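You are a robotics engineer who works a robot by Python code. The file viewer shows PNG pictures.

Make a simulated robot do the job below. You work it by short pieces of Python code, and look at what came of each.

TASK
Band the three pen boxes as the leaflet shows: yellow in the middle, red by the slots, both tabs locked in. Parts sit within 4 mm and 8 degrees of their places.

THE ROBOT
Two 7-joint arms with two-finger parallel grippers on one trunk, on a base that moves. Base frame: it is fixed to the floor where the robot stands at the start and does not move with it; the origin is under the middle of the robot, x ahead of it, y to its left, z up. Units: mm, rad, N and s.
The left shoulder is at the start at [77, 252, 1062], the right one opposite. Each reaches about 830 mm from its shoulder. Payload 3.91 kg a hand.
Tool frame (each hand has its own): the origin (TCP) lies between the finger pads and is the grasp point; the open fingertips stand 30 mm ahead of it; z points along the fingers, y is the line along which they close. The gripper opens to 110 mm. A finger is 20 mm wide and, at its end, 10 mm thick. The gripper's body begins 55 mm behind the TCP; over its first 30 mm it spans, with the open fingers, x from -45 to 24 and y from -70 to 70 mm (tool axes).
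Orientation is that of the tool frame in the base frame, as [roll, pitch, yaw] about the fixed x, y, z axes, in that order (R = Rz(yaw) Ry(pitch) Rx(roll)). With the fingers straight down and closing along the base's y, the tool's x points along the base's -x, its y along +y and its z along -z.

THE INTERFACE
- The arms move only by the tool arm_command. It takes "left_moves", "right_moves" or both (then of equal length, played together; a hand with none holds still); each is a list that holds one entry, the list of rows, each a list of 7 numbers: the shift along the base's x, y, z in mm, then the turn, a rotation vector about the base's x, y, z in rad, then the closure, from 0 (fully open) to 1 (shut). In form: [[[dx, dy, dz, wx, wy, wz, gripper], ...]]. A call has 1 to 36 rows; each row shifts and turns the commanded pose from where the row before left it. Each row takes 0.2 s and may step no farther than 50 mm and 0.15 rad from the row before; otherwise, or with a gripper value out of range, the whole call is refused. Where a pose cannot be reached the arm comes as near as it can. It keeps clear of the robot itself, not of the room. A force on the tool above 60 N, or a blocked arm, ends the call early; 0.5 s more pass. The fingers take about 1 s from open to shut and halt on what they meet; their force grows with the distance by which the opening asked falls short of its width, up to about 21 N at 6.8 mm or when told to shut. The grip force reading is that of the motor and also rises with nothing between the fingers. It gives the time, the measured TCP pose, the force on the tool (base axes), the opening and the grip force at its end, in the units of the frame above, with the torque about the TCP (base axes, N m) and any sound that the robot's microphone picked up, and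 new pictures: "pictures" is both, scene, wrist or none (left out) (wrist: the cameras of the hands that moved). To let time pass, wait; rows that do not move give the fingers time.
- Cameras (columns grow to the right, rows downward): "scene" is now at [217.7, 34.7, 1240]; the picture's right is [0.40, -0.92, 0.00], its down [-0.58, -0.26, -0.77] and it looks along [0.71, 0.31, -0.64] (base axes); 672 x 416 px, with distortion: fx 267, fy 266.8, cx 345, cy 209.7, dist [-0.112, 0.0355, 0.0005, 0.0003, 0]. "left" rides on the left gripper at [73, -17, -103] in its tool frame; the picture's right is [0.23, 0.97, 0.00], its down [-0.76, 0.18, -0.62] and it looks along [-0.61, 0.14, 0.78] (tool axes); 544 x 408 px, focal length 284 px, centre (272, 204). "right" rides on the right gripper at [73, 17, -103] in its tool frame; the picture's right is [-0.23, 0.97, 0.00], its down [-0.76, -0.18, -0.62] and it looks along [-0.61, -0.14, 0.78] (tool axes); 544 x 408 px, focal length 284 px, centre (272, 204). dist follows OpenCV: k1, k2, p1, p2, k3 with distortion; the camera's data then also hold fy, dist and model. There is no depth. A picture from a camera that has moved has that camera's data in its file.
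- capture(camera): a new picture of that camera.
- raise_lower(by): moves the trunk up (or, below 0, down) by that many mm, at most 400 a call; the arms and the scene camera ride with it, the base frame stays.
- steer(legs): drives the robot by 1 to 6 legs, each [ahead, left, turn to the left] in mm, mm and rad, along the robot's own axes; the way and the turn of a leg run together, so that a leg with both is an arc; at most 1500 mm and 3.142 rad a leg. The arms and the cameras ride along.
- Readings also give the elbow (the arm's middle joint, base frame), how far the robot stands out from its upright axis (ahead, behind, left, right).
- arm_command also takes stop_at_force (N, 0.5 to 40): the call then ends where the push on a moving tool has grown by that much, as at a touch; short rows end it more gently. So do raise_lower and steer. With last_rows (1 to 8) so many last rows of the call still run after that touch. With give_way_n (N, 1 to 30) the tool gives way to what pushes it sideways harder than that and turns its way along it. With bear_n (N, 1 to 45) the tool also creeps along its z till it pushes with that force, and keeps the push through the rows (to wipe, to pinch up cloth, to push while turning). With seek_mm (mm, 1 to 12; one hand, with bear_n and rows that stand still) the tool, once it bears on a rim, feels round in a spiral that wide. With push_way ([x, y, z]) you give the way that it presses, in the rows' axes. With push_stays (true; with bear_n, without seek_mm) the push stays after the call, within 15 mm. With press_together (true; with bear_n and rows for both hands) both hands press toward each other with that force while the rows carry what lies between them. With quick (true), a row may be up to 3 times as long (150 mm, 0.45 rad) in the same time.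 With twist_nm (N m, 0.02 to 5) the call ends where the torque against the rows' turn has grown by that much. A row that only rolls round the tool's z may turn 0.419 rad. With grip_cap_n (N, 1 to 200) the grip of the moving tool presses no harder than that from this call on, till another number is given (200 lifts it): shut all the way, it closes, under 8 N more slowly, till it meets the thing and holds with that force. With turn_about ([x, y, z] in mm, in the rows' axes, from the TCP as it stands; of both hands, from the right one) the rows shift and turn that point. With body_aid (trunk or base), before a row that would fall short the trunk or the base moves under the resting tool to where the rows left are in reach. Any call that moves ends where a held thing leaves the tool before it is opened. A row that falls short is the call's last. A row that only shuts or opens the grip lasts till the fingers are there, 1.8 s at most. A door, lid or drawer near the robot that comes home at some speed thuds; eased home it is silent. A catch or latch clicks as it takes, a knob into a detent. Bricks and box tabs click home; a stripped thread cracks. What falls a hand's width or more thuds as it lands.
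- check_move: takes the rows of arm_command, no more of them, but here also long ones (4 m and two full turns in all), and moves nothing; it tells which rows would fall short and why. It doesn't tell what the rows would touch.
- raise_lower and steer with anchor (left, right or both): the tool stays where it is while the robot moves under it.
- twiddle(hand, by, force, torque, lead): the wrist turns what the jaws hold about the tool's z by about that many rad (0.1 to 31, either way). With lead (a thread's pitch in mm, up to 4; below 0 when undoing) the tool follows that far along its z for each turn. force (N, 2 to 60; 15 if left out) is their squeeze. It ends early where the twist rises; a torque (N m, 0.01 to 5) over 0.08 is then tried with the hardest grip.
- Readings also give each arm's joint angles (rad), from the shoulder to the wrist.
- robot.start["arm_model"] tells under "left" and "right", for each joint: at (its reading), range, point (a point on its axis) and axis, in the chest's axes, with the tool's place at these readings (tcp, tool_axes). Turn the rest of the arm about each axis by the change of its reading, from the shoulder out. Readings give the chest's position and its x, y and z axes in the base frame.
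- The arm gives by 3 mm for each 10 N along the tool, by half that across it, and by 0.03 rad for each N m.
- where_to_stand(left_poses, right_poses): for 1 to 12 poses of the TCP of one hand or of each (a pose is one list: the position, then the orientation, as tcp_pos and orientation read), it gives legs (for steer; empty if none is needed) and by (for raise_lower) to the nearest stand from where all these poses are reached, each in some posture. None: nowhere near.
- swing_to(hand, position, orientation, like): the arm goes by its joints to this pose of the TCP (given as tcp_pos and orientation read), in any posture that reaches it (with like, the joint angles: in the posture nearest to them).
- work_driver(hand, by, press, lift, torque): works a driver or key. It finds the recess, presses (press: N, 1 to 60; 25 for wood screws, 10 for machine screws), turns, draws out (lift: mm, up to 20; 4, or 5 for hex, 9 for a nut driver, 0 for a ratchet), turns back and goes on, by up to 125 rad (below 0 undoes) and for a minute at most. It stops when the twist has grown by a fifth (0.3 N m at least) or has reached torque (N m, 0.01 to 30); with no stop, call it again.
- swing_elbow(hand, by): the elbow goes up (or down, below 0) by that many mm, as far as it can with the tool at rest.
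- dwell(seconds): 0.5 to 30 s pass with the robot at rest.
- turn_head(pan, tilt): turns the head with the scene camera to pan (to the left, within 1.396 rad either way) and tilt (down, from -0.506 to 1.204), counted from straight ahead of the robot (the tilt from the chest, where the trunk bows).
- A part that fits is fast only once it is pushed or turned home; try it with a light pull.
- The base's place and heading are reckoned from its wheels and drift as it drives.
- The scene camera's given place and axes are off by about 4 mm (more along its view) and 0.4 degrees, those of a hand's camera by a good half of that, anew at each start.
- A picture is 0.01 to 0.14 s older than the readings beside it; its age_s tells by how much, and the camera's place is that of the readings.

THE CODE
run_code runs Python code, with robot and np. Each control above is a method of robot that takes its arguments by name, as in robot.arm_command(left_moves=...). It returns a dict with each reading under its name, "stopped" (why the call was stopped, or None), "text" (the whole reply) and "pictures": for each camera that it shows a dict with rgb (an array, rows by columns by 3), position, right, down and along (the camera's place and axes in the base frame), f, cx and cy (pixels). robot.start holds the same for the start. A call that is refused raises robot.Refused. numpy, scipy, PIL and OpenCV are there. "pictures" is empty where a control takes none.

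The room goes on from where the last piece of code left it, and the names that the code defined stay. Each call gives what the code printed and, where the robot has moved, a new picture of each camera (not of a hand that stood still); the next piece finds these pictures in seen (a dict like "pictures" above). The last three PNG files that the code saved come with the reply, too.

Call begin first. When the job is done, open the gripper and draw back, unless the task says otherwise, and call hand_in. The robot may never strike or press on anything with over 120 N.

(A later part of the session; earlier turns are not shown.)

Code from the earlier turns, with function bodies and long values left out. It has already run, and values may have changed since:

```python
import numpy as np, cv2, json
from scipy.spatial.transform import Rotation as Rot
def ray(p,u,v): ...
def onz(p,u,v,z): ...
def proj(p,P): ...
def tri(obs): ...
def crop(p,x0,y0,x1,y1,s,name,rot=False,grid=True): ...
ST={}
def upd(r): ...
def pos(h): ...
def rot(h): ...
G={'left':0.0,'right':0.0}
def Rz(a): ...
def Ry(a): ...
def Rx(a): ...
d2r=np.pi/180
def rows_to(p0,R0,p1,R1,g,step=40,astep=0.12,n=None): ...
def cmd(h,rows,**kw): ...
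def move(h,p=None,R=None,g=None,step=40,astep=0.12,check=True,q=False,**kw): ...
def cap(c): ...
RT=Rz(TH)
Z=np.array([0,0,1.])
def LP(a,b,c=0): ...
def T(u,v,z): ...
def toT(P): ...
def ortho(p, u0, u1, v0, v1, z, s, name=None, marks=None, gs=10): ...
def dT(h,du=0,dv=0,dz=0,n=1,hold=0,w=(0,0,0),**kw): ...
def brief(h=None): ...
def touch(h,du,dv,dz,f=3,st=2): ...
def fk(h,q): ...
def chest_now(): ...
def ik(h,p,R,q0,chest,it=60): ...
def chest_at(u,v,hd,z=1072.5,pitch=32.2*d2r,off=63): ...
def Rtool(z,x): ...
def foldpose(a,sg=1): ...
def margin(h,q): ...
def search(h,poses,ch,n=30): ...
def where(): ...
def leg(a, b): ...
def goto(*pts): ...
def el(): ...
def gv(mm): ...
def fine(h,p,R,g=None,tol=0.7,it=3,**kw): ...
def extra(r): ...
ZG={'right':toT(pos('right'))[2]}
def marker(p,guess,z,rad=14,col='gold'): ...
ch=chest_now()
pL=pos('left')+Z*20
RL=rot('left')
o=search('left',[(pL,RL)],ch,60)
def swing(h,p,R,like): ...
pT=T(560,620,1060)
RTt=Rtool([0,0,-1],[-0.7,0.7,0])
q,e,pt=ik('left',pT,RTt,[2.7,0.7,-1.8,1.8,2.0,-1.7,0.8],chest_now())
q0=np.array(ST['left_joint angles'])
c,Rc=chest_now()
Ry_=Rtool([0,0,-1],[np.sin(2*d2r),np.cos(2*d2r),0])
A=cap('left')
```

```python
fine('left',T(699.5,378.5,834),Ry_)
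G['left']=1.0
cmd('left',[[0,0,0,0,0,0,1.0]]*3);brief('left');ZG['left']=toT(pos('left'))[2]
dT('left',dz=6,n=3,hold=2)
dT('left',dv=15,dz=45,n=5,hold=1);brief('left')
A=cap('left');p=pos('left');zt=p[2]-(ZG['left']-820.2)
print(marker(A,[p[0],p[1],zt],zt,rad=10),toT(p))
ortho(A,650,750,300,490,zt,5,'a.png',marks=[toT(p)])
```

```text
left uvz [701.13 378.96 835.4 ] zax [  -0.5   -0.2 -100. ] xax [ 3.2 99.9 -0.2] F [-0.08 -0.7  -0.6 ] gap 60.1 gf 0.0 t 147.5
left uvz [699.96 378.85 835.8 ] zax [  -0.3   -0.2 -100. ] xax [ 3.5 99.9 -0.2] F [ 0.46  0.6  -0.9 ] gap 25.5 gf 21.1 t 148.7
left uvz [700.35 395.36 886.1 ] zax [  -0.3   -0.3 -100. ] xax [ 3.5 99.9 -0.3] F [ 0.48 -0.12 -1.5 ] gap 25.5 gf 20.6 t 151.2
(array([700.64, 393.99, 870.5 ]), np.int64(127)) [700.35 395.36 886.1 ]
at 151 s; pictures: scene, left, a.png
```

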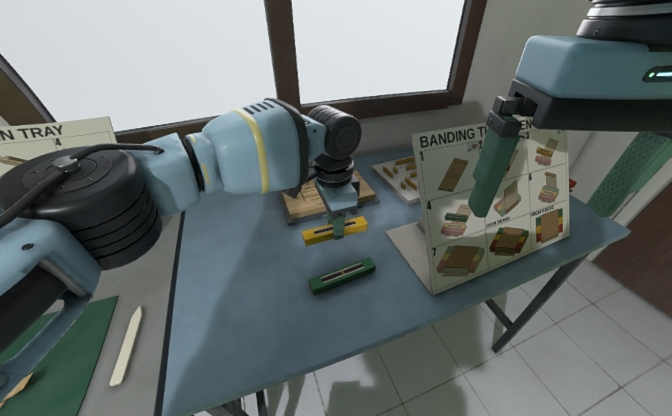

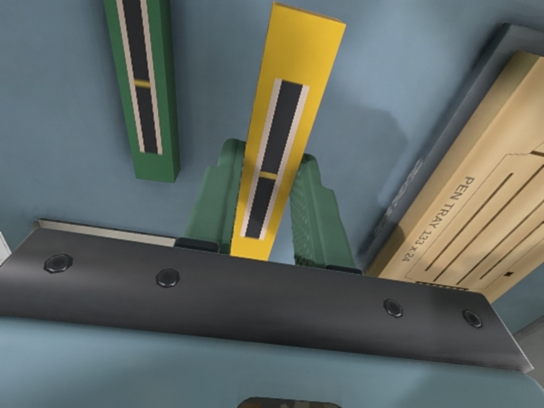

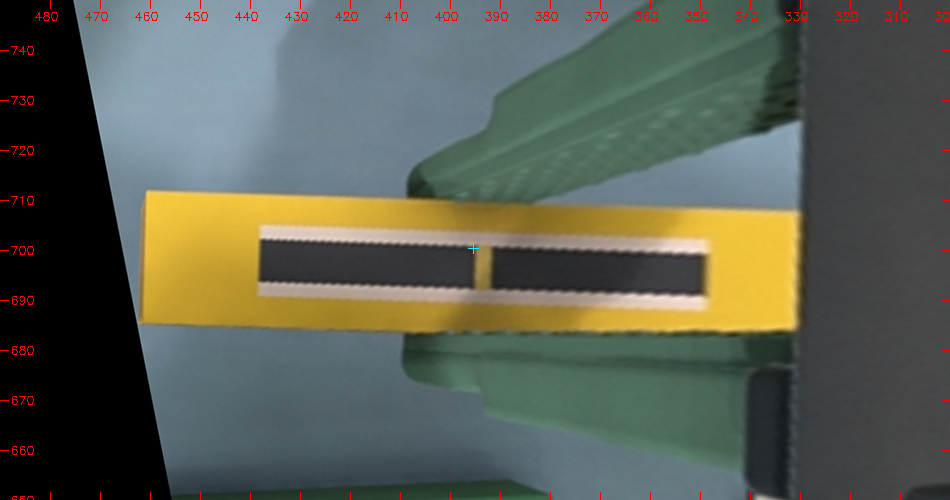

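```python
COFF={'left':np.array([0,3.5,0]),'right':np.array([0,-1.9,0])}
def cap(c):
    r=robot.capture(camera=c);p=dict(r['pictures'][c])
    if c in COFF: p['position']=np.array(p['position'])+rot(c)@COFF[c]
    return p
move('left',T(640,520,960),step=30)
move('left',T(600,680,1080),Rtool([0,0,-1],[-0.3,1,0]),step=30);el()
Rg=Rtool([0,0,-1],[np.sin(-2.3*d2r),np.cos(2.3*d2r),0])
move('right',T(500,420,1020),Rtool([0,0,-1],[-0.4,1,0]),g=gv(60));el()
move('right',T(600,420,920),Rg);el()
fine('right',T(623,410,885),Rg);el();print(ST['right_joint angles'])
A=cap('right');ortho(A,560,690,320,500,820.2,5,'a.png',marks=[toT(pos('right'))])
print(marker(A,T(623,408,820),820.2))
```

```text
left uvz [639.25 519.61 959.9 ] zax [  -0.3   -0.3 -100. ] xax [ 3.5 99.9 -0.3] F [-0.41  0.41 -0.1 ] gap 25.5 gf 21.1 t 152.8
left uvz [ 599.41  679.91 1078.3 ] zax [  -0.4    0.4 -100. ] xax [-28.8  95.7   0.5] F [0.24 0.14 0.3 ] gap 25.5 gf 20.8 t 154.8
elbows L [ 562.03  973.34 1182.8 ] R [ 236.1    82.13 1197.1 ]
right uvz [ 501.91  421.28 1019.9 ] zax [  -0.1   -0.2 -100. ] xax [-37.5  92.7  -0.2] F [-0.12 -0.48  1.3 ] gap 60.3 gf 0.1 t 156.7
elbows L [ 562.87  970.96 1183.4 ] R [ 335.53  163.7  1190.5 ]
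right uvz [600.06 416.49 920.8 ] zax [   0.5    0.  -100. ] xax [-3.7 99.9  0. ] F [-0.   -0.82  0.3 ] gap 60.3 gf 0.0 t 158.0
elbows L [ 566.16  970.94 1184.4 ] R [ 384.97  197.74 1136.4 ]
right uvz [623.85 410.22 885.5 ] zax [  -0.6    0.5 -100. ] xax [-3.9 99.9  0.5] F [ 0.29 -0.49 -0.4 ] gap 60.3 gf 0.0 t 160.4
elbows L [ 566.16  970.94 1184.4 ] R [ 392.11  209.96 1114.6 ]
[2.292, 0.161, -1.777, 1.388, -1.372, 1.426, -0.806]
(array([621.88, 412.63, 820.2 ]), np.int64(90))
at 160 s; pictures: scene, right, left, a.png
```

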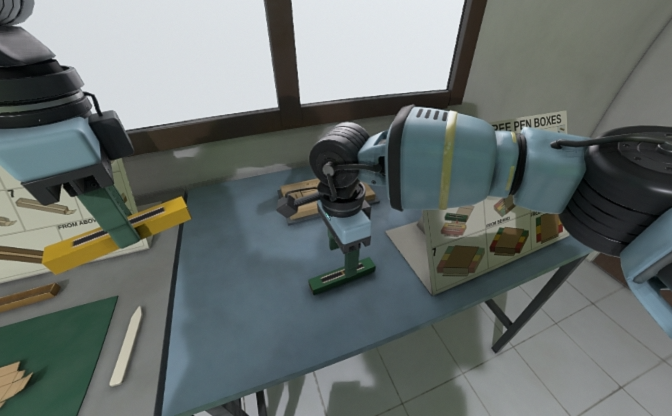

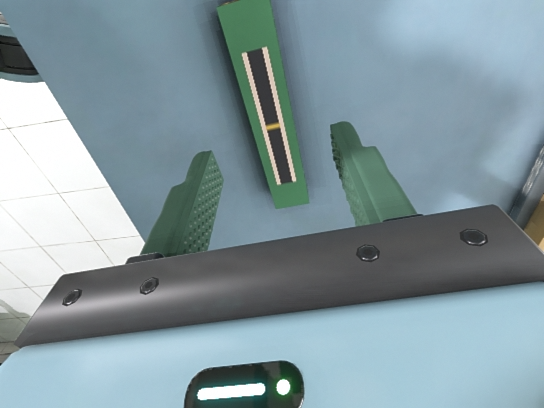

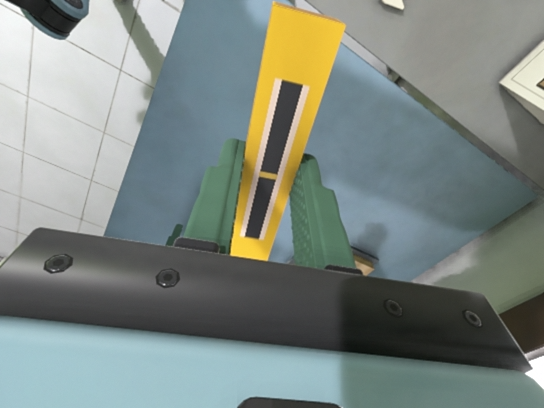

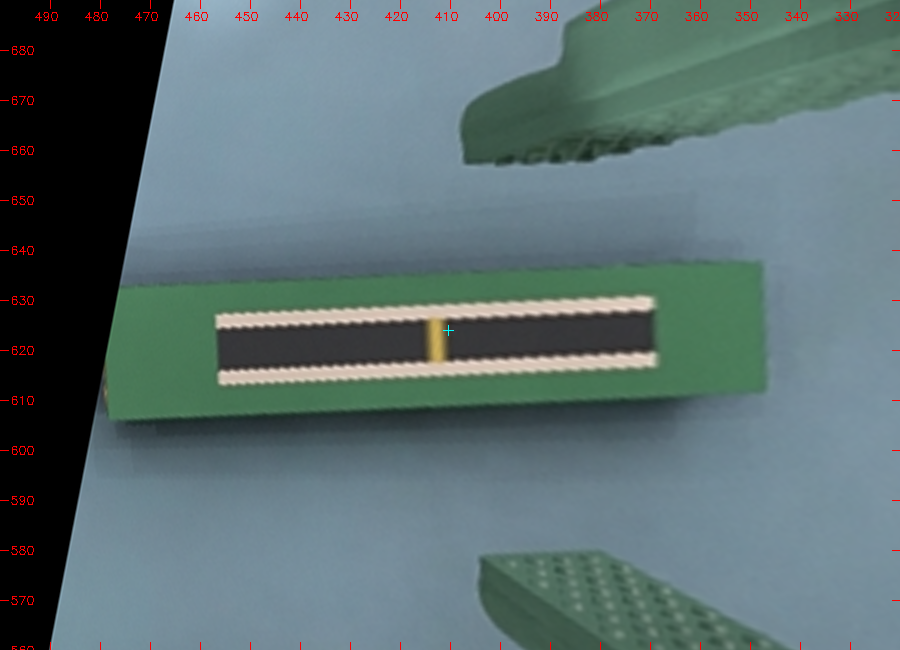

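```python
fine('right',T(622.5,411.5,834),Rg)
G['right']=1.0
cmd('right',[[0,0,0,0,0,0,1.0]]*3);brief('right');ZG['right']=toT(pos('right'))[2]
dT('right',dz=6,n=3,hold=2)
dT('right',dv=15,dz=45,n=5,hold=1);brief('right')
A=cap('right');p=pos('right');zt=p[2]-(ZG['right']-820.2)
print(marker(A,[p[0],p[1],zt],zt,rad=12),toT(p))
move('right',T(530,420,1000),step=30)
move('right',T(490,360,1130),Rtool([0,0,-1],[-0.3,1,0]),step=30);el()
move('left',T(600,680,1130),step=30);el()
```

```text
right uvz [622.31 411.85 833.6 ] zax [   0.6    0.  -100. ] xax [-4.2 99.9  0. ] F [0.7  0.34 0.  ] gap 60.3 gf 0.1 t 161.8
right uvz [622.75 411.95 833.6 ] zax [  -0.3    0.3 -100. ] xax [-4.  99.9  0.3] F [-0.39 -0.31  0.1 ] gap 25.6 gf 20.8 t 163.0
right uvz [622.84 427.3  886.2 ] zax [  -0.5    0.3 -100. ] xax [-4.  99.9  0.3] F [ 0.9  -0.13 -1.3 ] gap 25.6 gf 21.3 t 165.8
(array([621.76, 427.43, 872.8 ]), np.int64(104)) [622.84 427.3  886.2 ]
right uvz [ 528.87  418.95 1000.1 ] zax [  -0.3    0.3 -100. ] xax [-4.  99.9  0.3] F [0.44 0.51 0.  ] gap 25.6 gf 21.0 t 167.2
right uvz [ 490.86  360.94 1129.8 ] zax [   0.6    0.3 -100. ] xax [-28.8  95.8   0.1] F [ 0.51 -0.03  0.5 ] gap 25.6 gf 21.1 t 168.7
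elbows L [ 561.3  972.9 1188.4] R [ 293.71  142.16 1226.5 ]
left uvz [ 600.1   682.21 1130.6 ] zax [  -0.4    0.4 -100. ] xax [-28.8  95.7   0.5] F [ 0.39 -0.1  -0.1 ] gap 25.5 gf 21.2 t 169.4
elbows L [ 560.87  963.52 1205.6 ] R [ 293.71  142.16 1226.5 ]
at 169 s; pictures: scene, right, left
```

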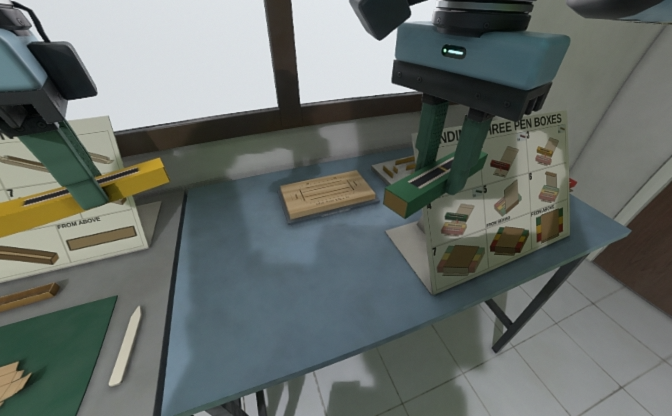

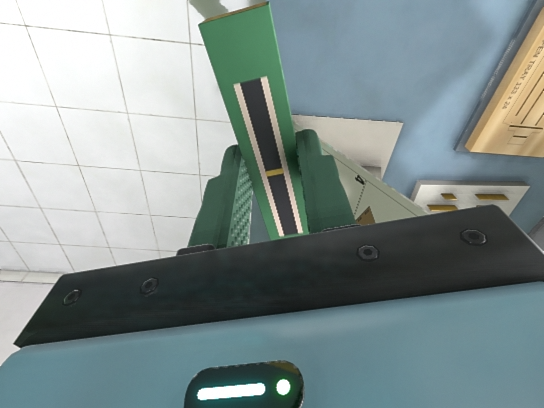

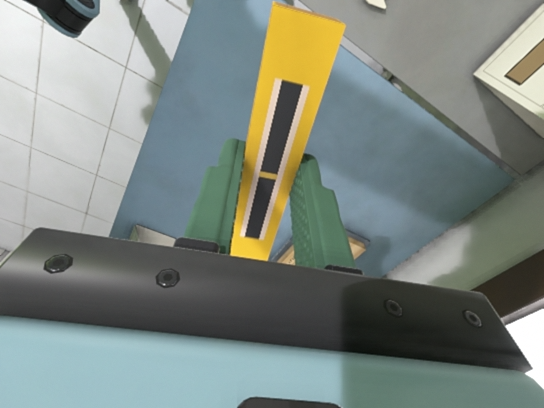

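```python
goto((100,560,0),(100,-620,0));el()
goto((290,-640,22));el();brief()
```

```text
at [ 102.37 -633.62   -0.55] None
elbows L [ 371.05 -148.76 1206.1 ] R [  439.28 -1013.5   1229.8 ]
at [ 294.94 -644.11   21.97] None
elbows L [ 357.07  -88.23 1206.7 ] R [ 749.45 -858.2  1229.7 ]
left uvz [ 591.03 -259.84 1130.8 ] zax [  -0.5   -0.  -100. ] xax [-87.8  47.9   0.4] F [ 0.1  -0.02 -0.8 ] gap 25.5 gf 20.8 t 183.2
right uvz [ 736.7  -565.69 1129.5 ] zax [   0.1    0.5 -100. ] xax [-87.6  48.3   0.1] F [-1.   -0.67 -0.6 ] gap 25.6 gf 21.1 t 183.2
at 183 s; pictures: scene, right, left
```

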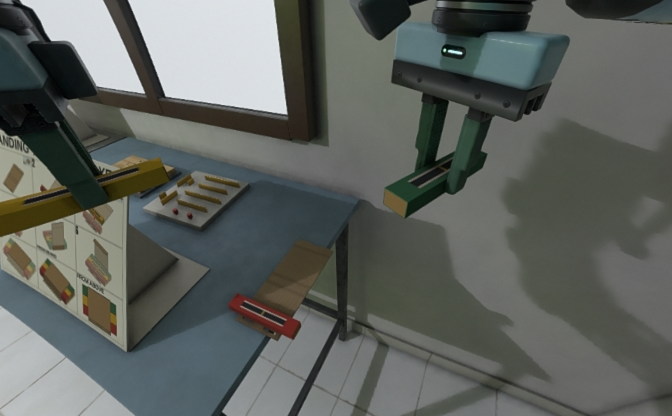

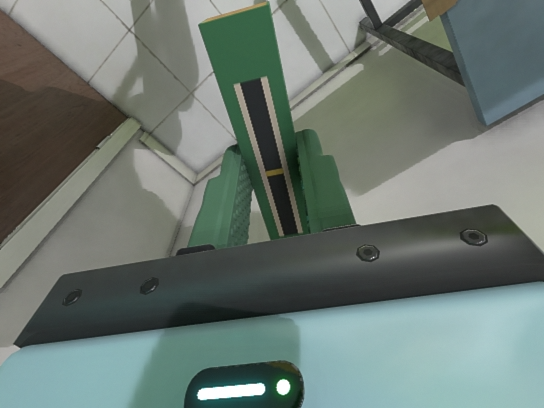

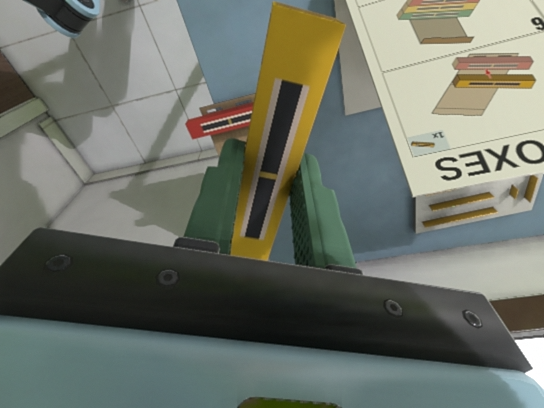

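```python
Hs=seen['scene'];ortho(Hs,580,880,-440,-140,801.7,3,'b.png',gs=20)
move('right',T(720,-640,1060),step=30);el()
Rpl=Rtool([0,0,-1],[0,1,0])
move('left',T(620,-340,1080),Rtool([0,0,-1],[-0.5,1,0]),step=30);el()
move('left',T(700,-345,960),Rpl,step=25);el()
fine('left',T(705,-338,885),Rpl,step=25);el();print(ST['left_joint angles'])
A=cap('left');ortho(A,610,790,-420,-240,801.7,5,'a.png',marks=[toT(pos('left'))])
```

```text
right uvz [ 718.99 -641.26 1059.5 ] zax [   0.4    0.8 -100. ] xax [-87.7  48.1   0. ] F [-0.29  0.9  -0.6 ] gap 25.6 gf 21.2 t 184.5
elbows L [ 361.29  -88.69 1207.2 ] R [ 752.35 -943.57 1189.3 ]
left uvz [ 618.87 -339.69 1081.4 ] zax [   0.4   -0.2 -100. ] xax [-44.8  89.4  -0.3] F [-0.19  0.87 -0.7 ] gap 25.5 gf 21.6 t 186.2
elbows L [ 422.73 -113.22 1196.9 ] R [ 752.35 -943.57 1189.3 ]
left uvz [ 698.88 -346.05  958.3 ] zax [  -0.5   -0.1 -100. ] xax [ -0.2 100.   -0.1] F [-0.29  0.07 -0.6 ] gap 25.5 gf 20.5 t 187.8
elbows L [ 486.24 -126.83 1128.2 ] R [ 752.53 -942.48 1192.1 ]
left uvz [ 705.42 -338.22  885.8 ] zax [  -0.5   -0.9 -100. ] xax [ -0.1 100.   -0.9] F [-0.03 -0.51  0.3 ] gap 25.5 gf 20.8 t 190.5
elbows L [ 485.5  -123.65 1093.4 ] R [ 754.15 -942.99 1189.6 ]
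[2.22, 0.569, -1.667, 1.824, 1.644, -1.503, -0.705]
at 191 s; pictures: scene, right, left, b.png, a.png
```

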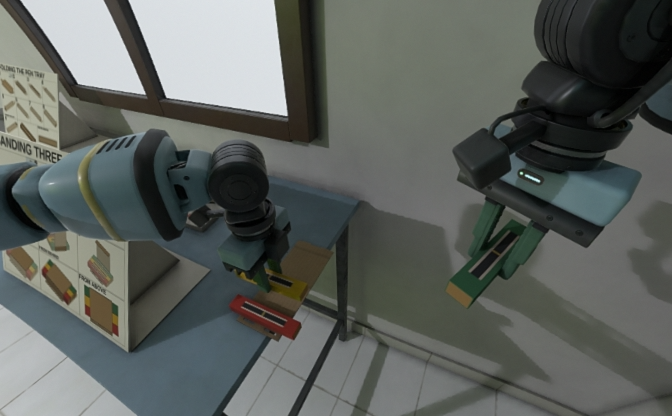

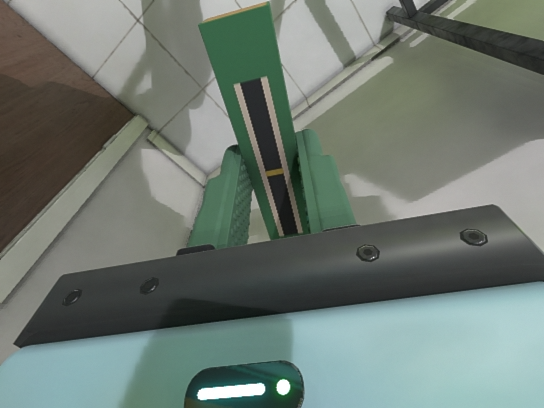

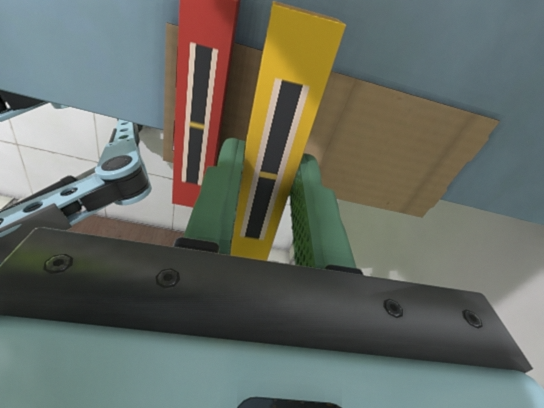

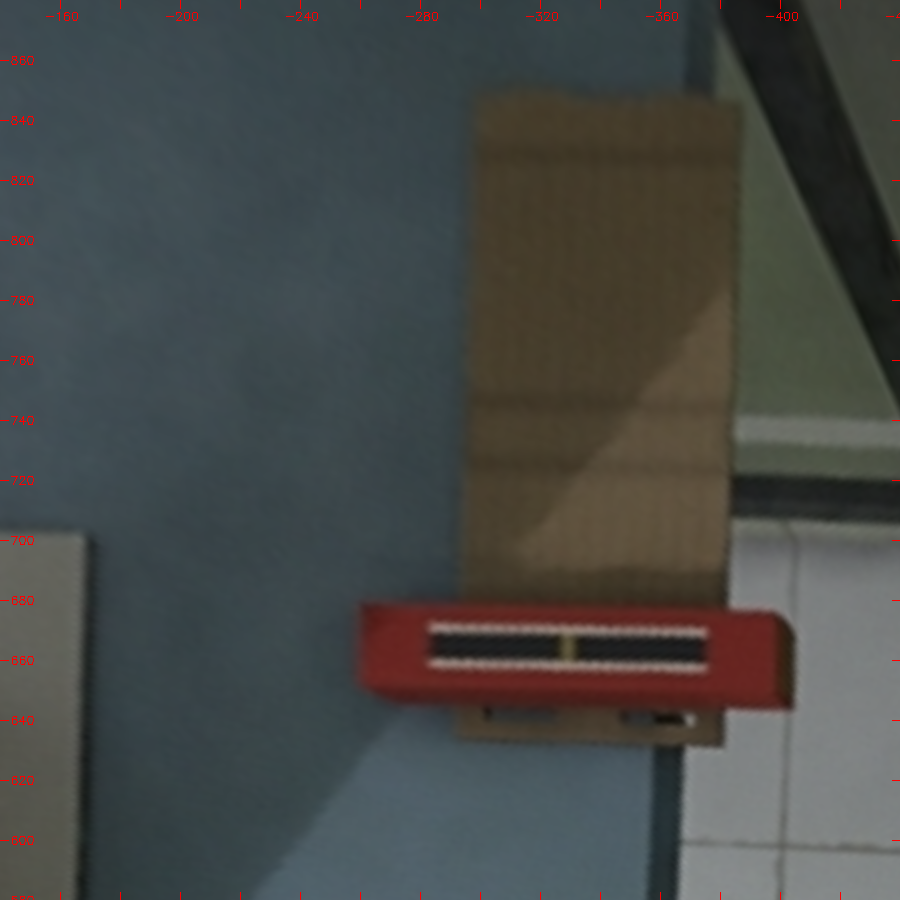

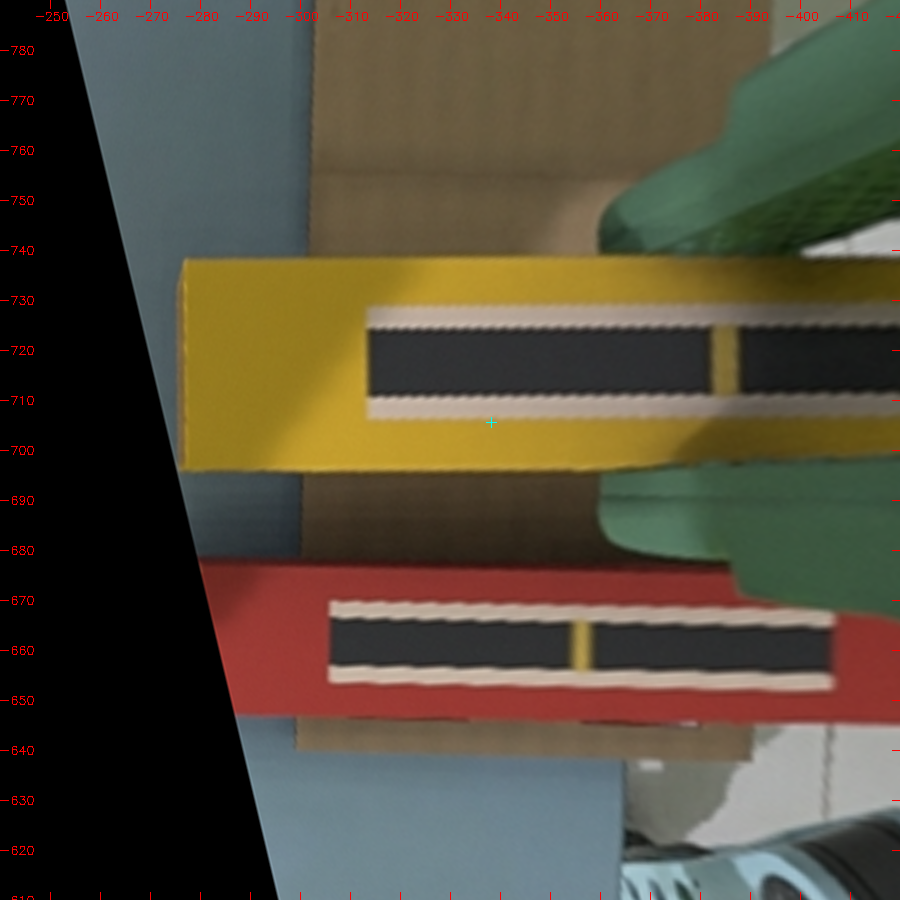

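```python
ang=1.4*d2r
Rpl=Rtool([0,0,-1],[np.sin(ang),np.cos(ang),0])
fine('left',T(709,-344,843),Rpl,step=10)
A=cap('left');p=pos('left');zt=p[2]-(ZG['left']-820.2)
ortho(A,620,780,-420,-250,821.7,5,'a.png',marks=[toT(p)])
ortho(A,620,780,-420,-250,zt,5,'b.png',marks=[toT(p)])
```

```text
left uvz [ 708.74 -344.22  842.9 ] zax [  -0.9   -0.1 -100. ] xax [  2.1 100.   -0.1] F [-0.99  0.15 -0.5 ] gap 25.5 gf 21.2 t 193.3
at 193 s; pictures: scene, left, a.png, b.png
```

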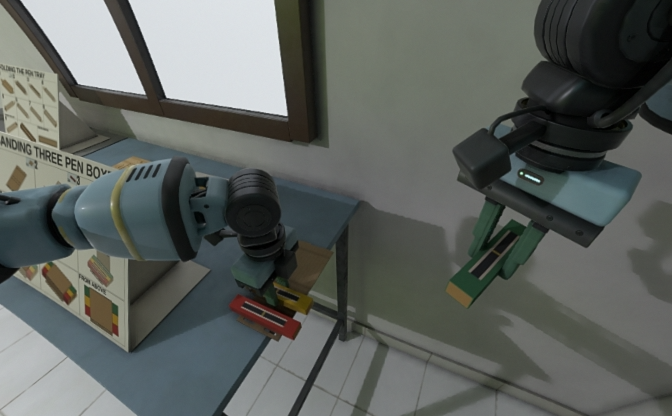

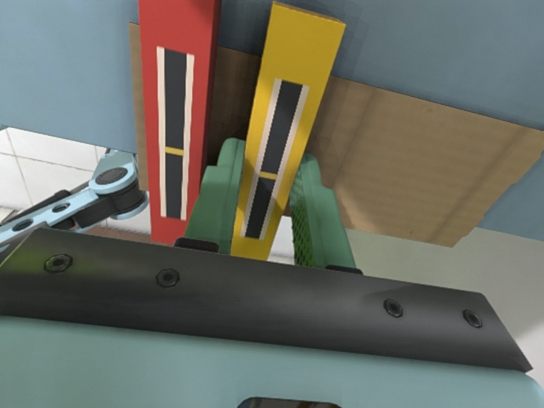

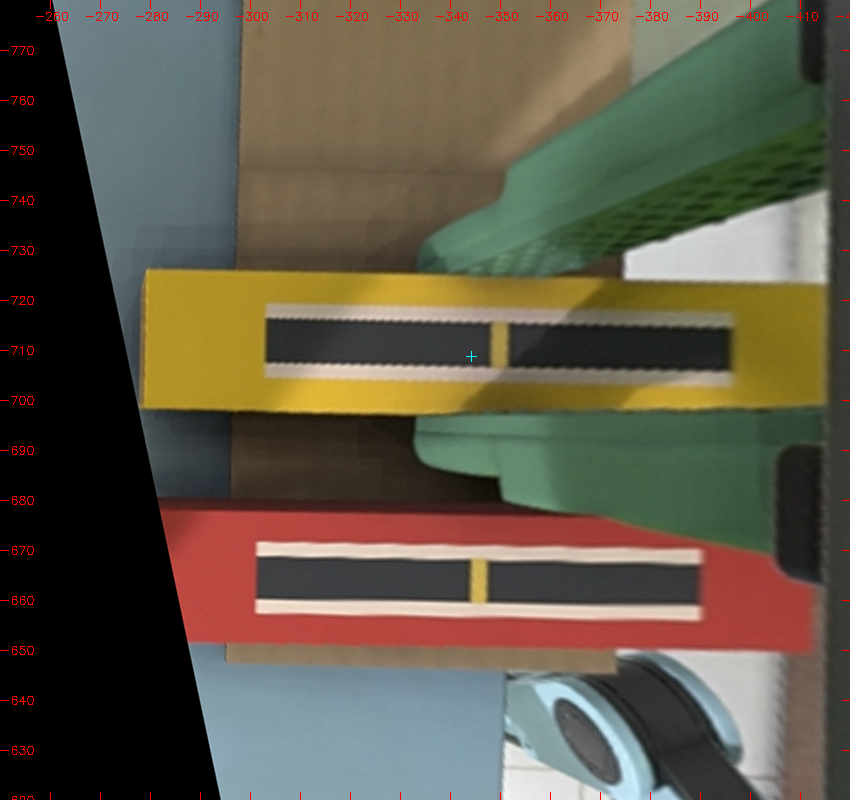

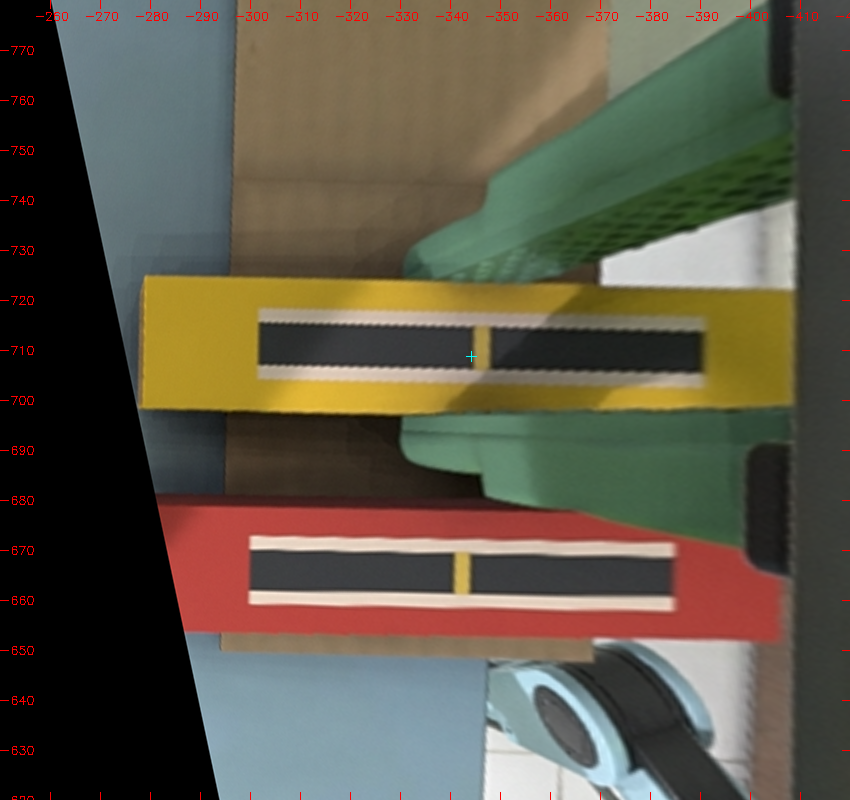

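```python
def camrel(h):
    p=robot.capture(camera=h)['pictures'][h];R=rot(h)
    return R.T@(np.array(p['position'])-pos(h)),R.T@np.array(p['along'])*100
print(camrel('left'))
dT('left',du=-2.5,dv=0.9,dz=-2.5,n=2,hold=1);brief('left');print(camrel('left'))
touch('left',0,0,-6,f=2,st=1.2);print(camrel('left'))
G['left']=gv(32)
cmd('left',[[0,0,0,0,0,0,G['left']]]*2);brief('left')
dT('left',dz=36,n=5)
G['left']=gv(96)
dT('left',du=-28,dv=5,dz=10,n=3,hold=3);brief('left');print(camrel('left'))
A=cap('left')
ortho(A,620,780,-420,-250,821.7,5,'a.png',marks=[toT(pos('left'))])
```

```text
(array([  71.99,  -16.88, -102.13]), array([-60.66,  14.21,  78.22]))
left uvz [ 705.95 -344.65  841.  ] zax [  -0.9   -0.1 -100. ] xax [  2.1 100.   -0.1] F [-0.1  -0.39 -0.3 ] gap 25.5 gf 21.2 t 194.1
(array([  72.66,  -18.47, -102.42]), array([-60.79,  14.29,  78.1 ]))
  >> stopped in row 5 (left hand): the force on the tool changed by as much as was asked; the commanded pose now lies on the row's line, as far along as the tool got
left uvz [ 704.62 -343.79  837.2 ] zax [  -0.6    0.  -100. ] xax [  2.2 100.   -0. ] F [ 0.82 -0.42  0.  ] gap 25.5 gf 21.2 t 195.6
(array([  73.5 ,  -15.7 , -100.91]), array([-60.96,  14.03,  78.02]))
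left uvz [ 704.62 -343.79  837.1 ] zax [  -0.6    0.  -100. ] xax [  2.2 100.   -0. ] F [0.08 0.7  0.4 ] gap 31.8 gf 0.0 t 196.1
left uvz [ 678.18 -338.19  883.4 ] zax [  -0.5   -0.1 -100. ] xax [  3.1 100.   -0.1] F [ 0.41 -0.41  0.  ] gap 96.0 gf 0.1 t 198.9
(array([  71.59,  -16.13, -103.  ]), array([-60.61,  14.17,  78.26]))
at 199 s; pictures: scene, left, a.png
```

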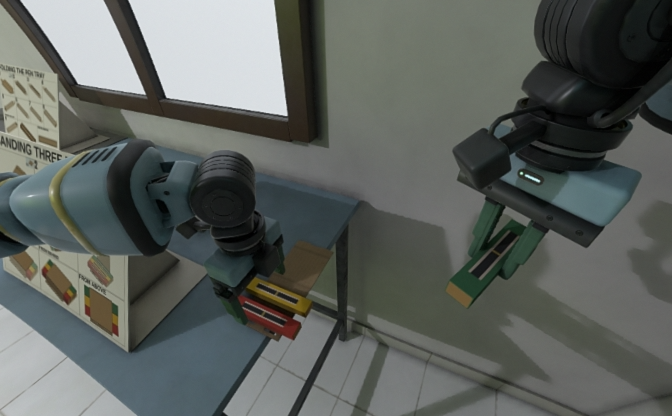

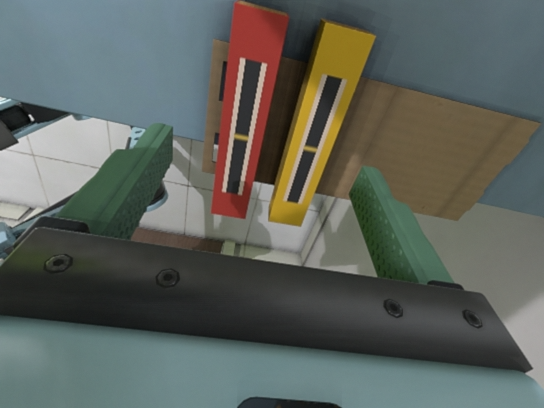

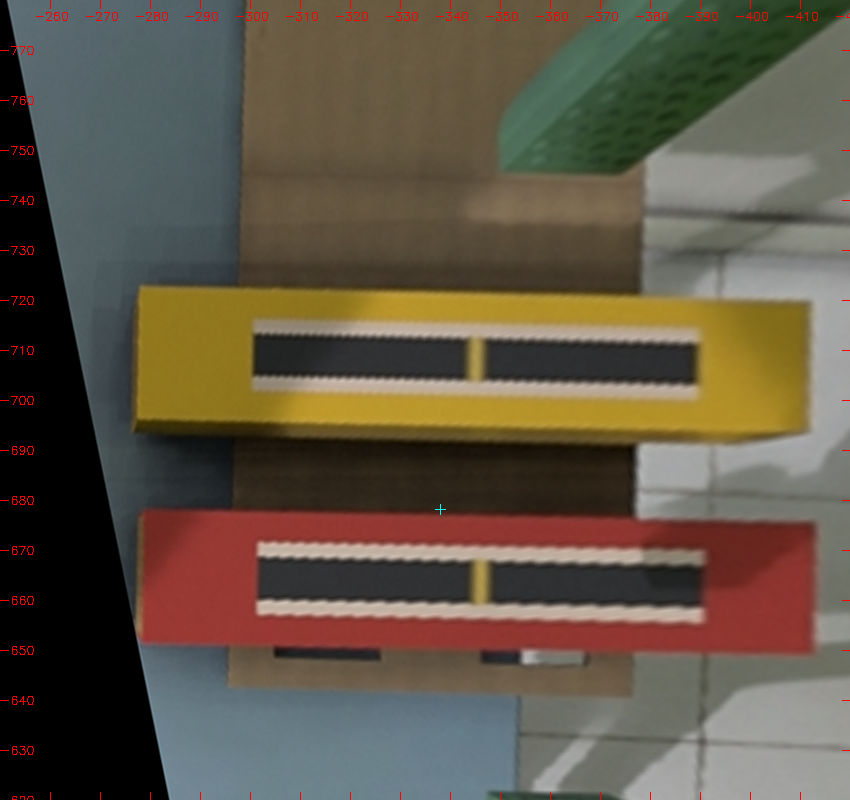

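```python
MOUNT={}
for h,sg in(('left',1),('right',-1)):
    al=np.array([-0.607,0.142*sg,0.7819]);al/=np.linalg.norm(al)
    ri=np.array([0.142*sg,0.607,0]);ri/=np.linalg.norm(ri)
    MOUNT[h]=(np.array([72.7,-17*sg,-102.7]),np.stack([ri,np.cross(al,ri),al],1))
LOG={'left':[],'right':[]}
def sync(h):
    p=dict(robot.capture(camera=h)['pictures'][h])
    C=np.stack([p['right'],p['down'],p['along']],1);uu,_,vv=np.linalg.svd(C@MOUNT[h][1].T);R=uu@vv
    P=np.array(p['position'])-R@MOUNT[h][0]
    LOG[h].append(np.r_[R.T@(pos(h)-P),Rot.from_matrix(R.T@rot(h)).as_rotvec()*1000])
    ST[h+'_tcp_pos']=list(P);ST[h+'_orientation']=list(Rot.from_matrix(R).as_euler('xyz'))
    p['position']=np.array(p['position'])+R@COFF[h]
    return p
def cap(c): return sync(c) if c in COFF else robot.capture(camera=c)['pictures'][c]
def fine(h,p,R,g=None,tol=0.5,it=3,**kw):
    sync(h);move(h,p,R,g,q=True,**kw)
    for i in range(it):
        sync(h)
        e=np.array(p)-pos(h);w=Rot.from_matrix(R@rot(h).T).as_rotvec()
        if np.linalg.norm(e)<tol and np.linalg.norm(w)<0.004:break
        cmd(h,[list(map(float,list(e)+list(w)+[G[h]])),[0,0,0,0,0,0,G[h]]])
    else: sync(h)
    brief(h)
ang=1.1*d2r;Rpl=Rtool([0,0,-1],[np.sin(ang),np.cos(ang),0])
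fine('left',T(676.9,-341,865),Rpl,g=gv(102))
fine('left',T(676.9,-341,837),Rpl)
A=cap('left');ortho(A,610,780,-420,-250,821.7,4,'b.png',marks=[toT(pos('left'))])
for gmm in np.arange(94,53,-4.0):
    G['left']=gv(gmm);cmd('left',[[0,0,0,0,0,0,G['left']]])
brief('left')
A=cap('left');ortho(A,610,780,-420,-250,821.7,5,'a.png',marks=[toT(pos('left'))])
print(np.array(LOG['left']))
```

```text
left uvz [ 678.46 -341.64  863.51] zax [  -0.5    0.  -100. ] xax [  2.1 100.    0. ] F [ 0.31 -0.39  0.2 ] gap 102.3 gf 0.0 t 201.2
left uvz [ 675.68 -341.41  837.43] zax [  -0.4   -0.7 -100. ] xax [  1.5 100.   -0.7] F [-0.39  0.51  0.5 ] gap 102.3 gf 0.0 t 203.7
left uvz [ 677.17 -340.92  838.5 ] zax [  -0.4   -0.6 -100. ] xax [  1.2 100.   -0.6] F [0.71 0.75 1.  ] gap 54.5 gf 0.4 t 210.3
[[ 1.01 -0.82  0.21 -1.71 -0.79  1.69]
 [ 1.15 -0.31 -0.22  0.06 -3.38 -0.74]
 [-0.12  0.37 -0.69 -0.29 -3.61 -0.03]
 [-0.55  1.16  0.35 -0.64  1.61 -0.97]
 [-0.88 -0.33  0.41 -0.51 -2.03  1.41]
 [ 0.    0.    0.    0.    0.    0.  ]
 [ 1.06  0.22  0.28 -2.55 -0.53  1.09]
 [-0.48 -0.33 -0.88 -1.31 -0.02 -0.58]
 [ 0.74  0.74 -0.04  1.07 -1.41 -0.6 ]
 [ 0.43  1.36 -1.08 -0.52  2.8  -0.81]
 [ 0.    0.    0.    0.   -0.    0.  ]
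 [ 0.44  1.37 -1.07 -0.59  0.94 -2.84]]
at 210 s; pictures: scene, left, b.png, a.png
```

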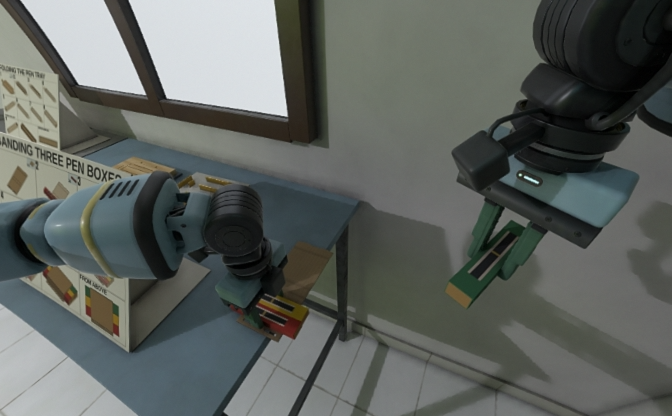

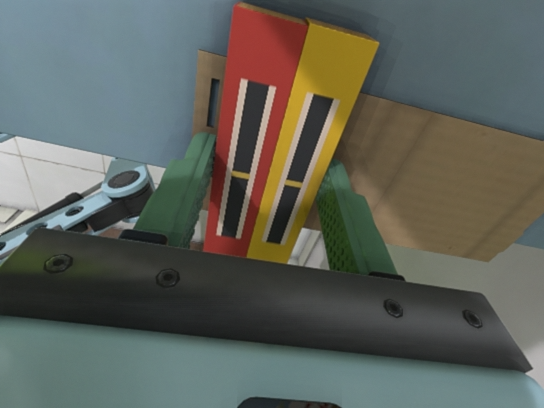

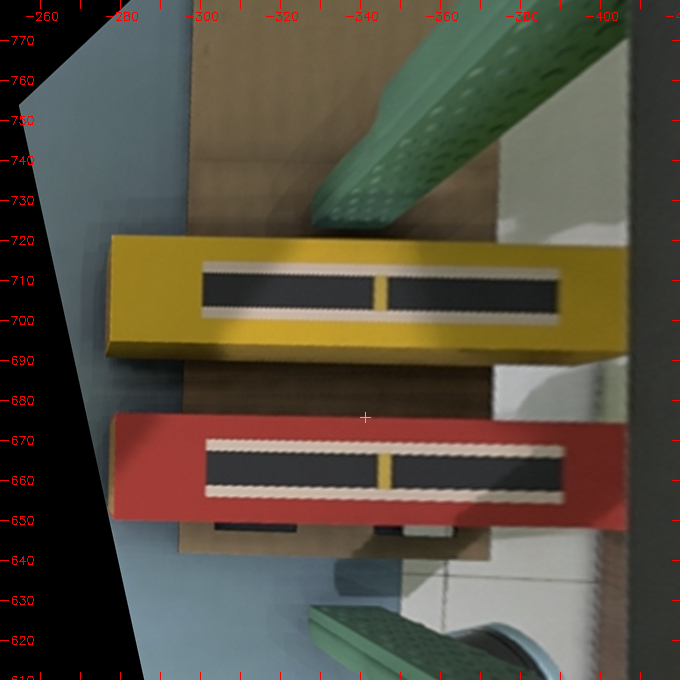

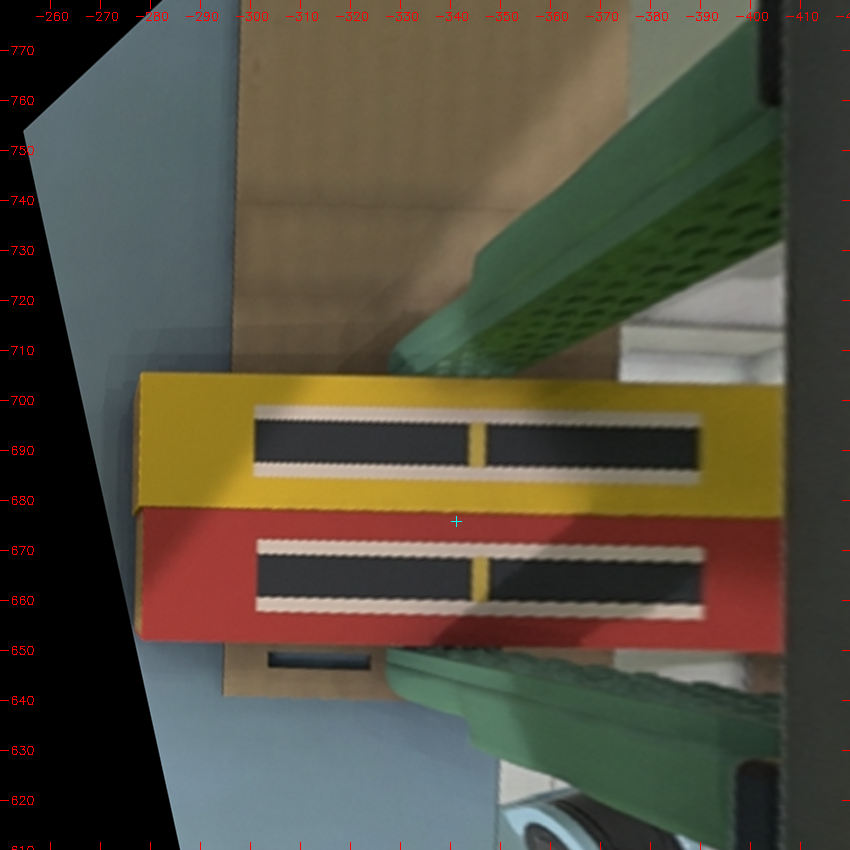

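```python
EST={}
def meas(h):
    P1,R1=np.array(ST[h+'_tcp_pos'],float),Rot.from_euler('xyz',ST[h+'_orientation']).as_matrix()
    c,Rc=chest_now()
    return P1,R1
def reset(h): EST[h]=meas(h)
def epos(h): return EST[h][0].copy()
def erot(h): return EST[h][1].copy()
def blend(h,k):
    p,R=EST[h];P1,R1=meas(h);w=Rot.from_matrix(R1@R.T).as_rotvec()
    EST[h]=(p+k*(P1-p),Rot.from_rotvec(k*w).as_matrix()@R)
def cmd2(moves,k=0.2,**kw):
    r=robot.arm_command(**{h+'_moves':[rows] for h,rows in moves.items()},**kw);upd(r);extra(r)
    for h,rows in moves.items():
        if r['stopped']: reset(h);continue
        p,R=EST[h]
        for row in rows: p=p+np.array(row[:3]);R=Rot.from_rotvec(row[3:6]).as_matrix()@R
        EST[h]=(p,R);G[h]=rows[-1][6]
        d=np.abs(np.array(rows)[:,:3]).sum()
        if d>0.01 and k>0: blend(h,k if d<60 else max(k,0.4))
    return r
def cmd(h,rows,k=0.2,**kw): return cmd2({h:rows},k,**kw)
def cap(c):
    p=dict(robot.capture(camera=c)['pictures'][c])
    if c in COFF: p['position']=np.array(p['position'])+rot(c)@COFF[c]
    return p
def move(h,p=None,R=None,g=None,step=40,astep=0.12,check=True,q=False,hold=0,**kw):
    if g is not None: G[h]=g
    p=epos(h) if p is None else np.array(p,float); R=erot(h) if R is None else R
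    rows=rows_to(epos(h),erot(h),p,R,G[h],step,astep)+[[0,0,0,0,0,0,G[h]]]*hold
    if check and len(rows)<=36:
        c=robot.check_move(**{h+'_moves':[rows]})['text']
        if 'every row is in reach' not in c:
            print('CHECK',c); raise RuntimeError('unreachable')
    for i in range(0,len(rows),36):
        r=cmd(h,rows[i:i+36],**kw)
        if r['stopped']: print('STOP'); break
    if not q: brief(h)
    return r
def grip(h,mm,n=2,**kw):
    G[h]=gv(mm);return cmd(h,[[0,0,0,0,0,0,G[h]]]*n,**kw)
_brief=brief
def brief(h=None):
    for k in (['left','right'] if h is None else [h]):
        Rr=RT.T@rot(k)
        print(k,'est',np.round(toT(epos(k)),1),'read',np.round(toT(pos(k)),1),'z',np.round(Rr[:,2],2),'x',np.round(Rr[:,0],2),'F',np.round(toT(ST[k+'_force']),1),'gap',ST[k+'_finger_gap'],'gf',ST[k+'_grasp_force'])
def goto(*pts):
    a=where();legs=[]
    for b in pts: legs.append(leg(a,b));a=b
    r=upd(robot.steer(legs=legs));extra(r);reset('left');reset('right');print('at',np.array(where()),r['stopped']);return r
upd(robot.dwell(seconds=0.5));reset('left');reset('right')
ortho(A,610,780,-420,-250,801.7,5,'b.png')
grip('left',0,3);brief('left')
dT('left',dz=4,n=2,hold=1)
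dT('left',du=-3,dv=0.5,n=2,hold=1);brief('left')
touch('left',0,0,-6,f=2,st=1.2)
grip('left',62)
dT('left',dz=40,n=5,hold=1);brief('left')
A=cap('left');ortho(A,610,780,-420,-250,821.7,5,'a.png');ortho(A,610,780,-420,-250,801.7,5,'c.png')
```

```text
left est [ 677.2 -340.9  838.5] read [ 677.1 -341.   838.5] z [-0.   -0.01 -1.  ] x [ 0.01  1.   -0.01] F [-0.1  0.   1.4] gap 51.9 gf 20.2
left est [ 673.9 -340.4  841.8] read [ 673.3 -340.2  840.9] z [-0. -0. -1.] x [ 0.01  1.   -0.  ] F [-0.8  0.1 -0.6] gap 51.9 gf 21.1
  >> stopped in row 5 (left hand): the force on the tool changed by as much as was asked; the commanded pose now lies on the row's line, as far along as the tool got
left est [ 674.8 -340.6  838.3] read [ 674.8 -340.6  838.3] z [-0. -0. -1.] x [ 0.01  1.   -0.  ] F [ 0.   0.  -0.3] gap 51.9 gf 21.2
left est [ 674.5 -340.7  878.4] read [ 673.4 -340.8  878.7] z [-0. -0. -1.] x [ 0.01  1.   -0.  ] F [ 0.7  0.2 -1. ] gap 62.1 gf 0.0
at 223 s; pictures: scene, left, b.png, a.png, c.png
```

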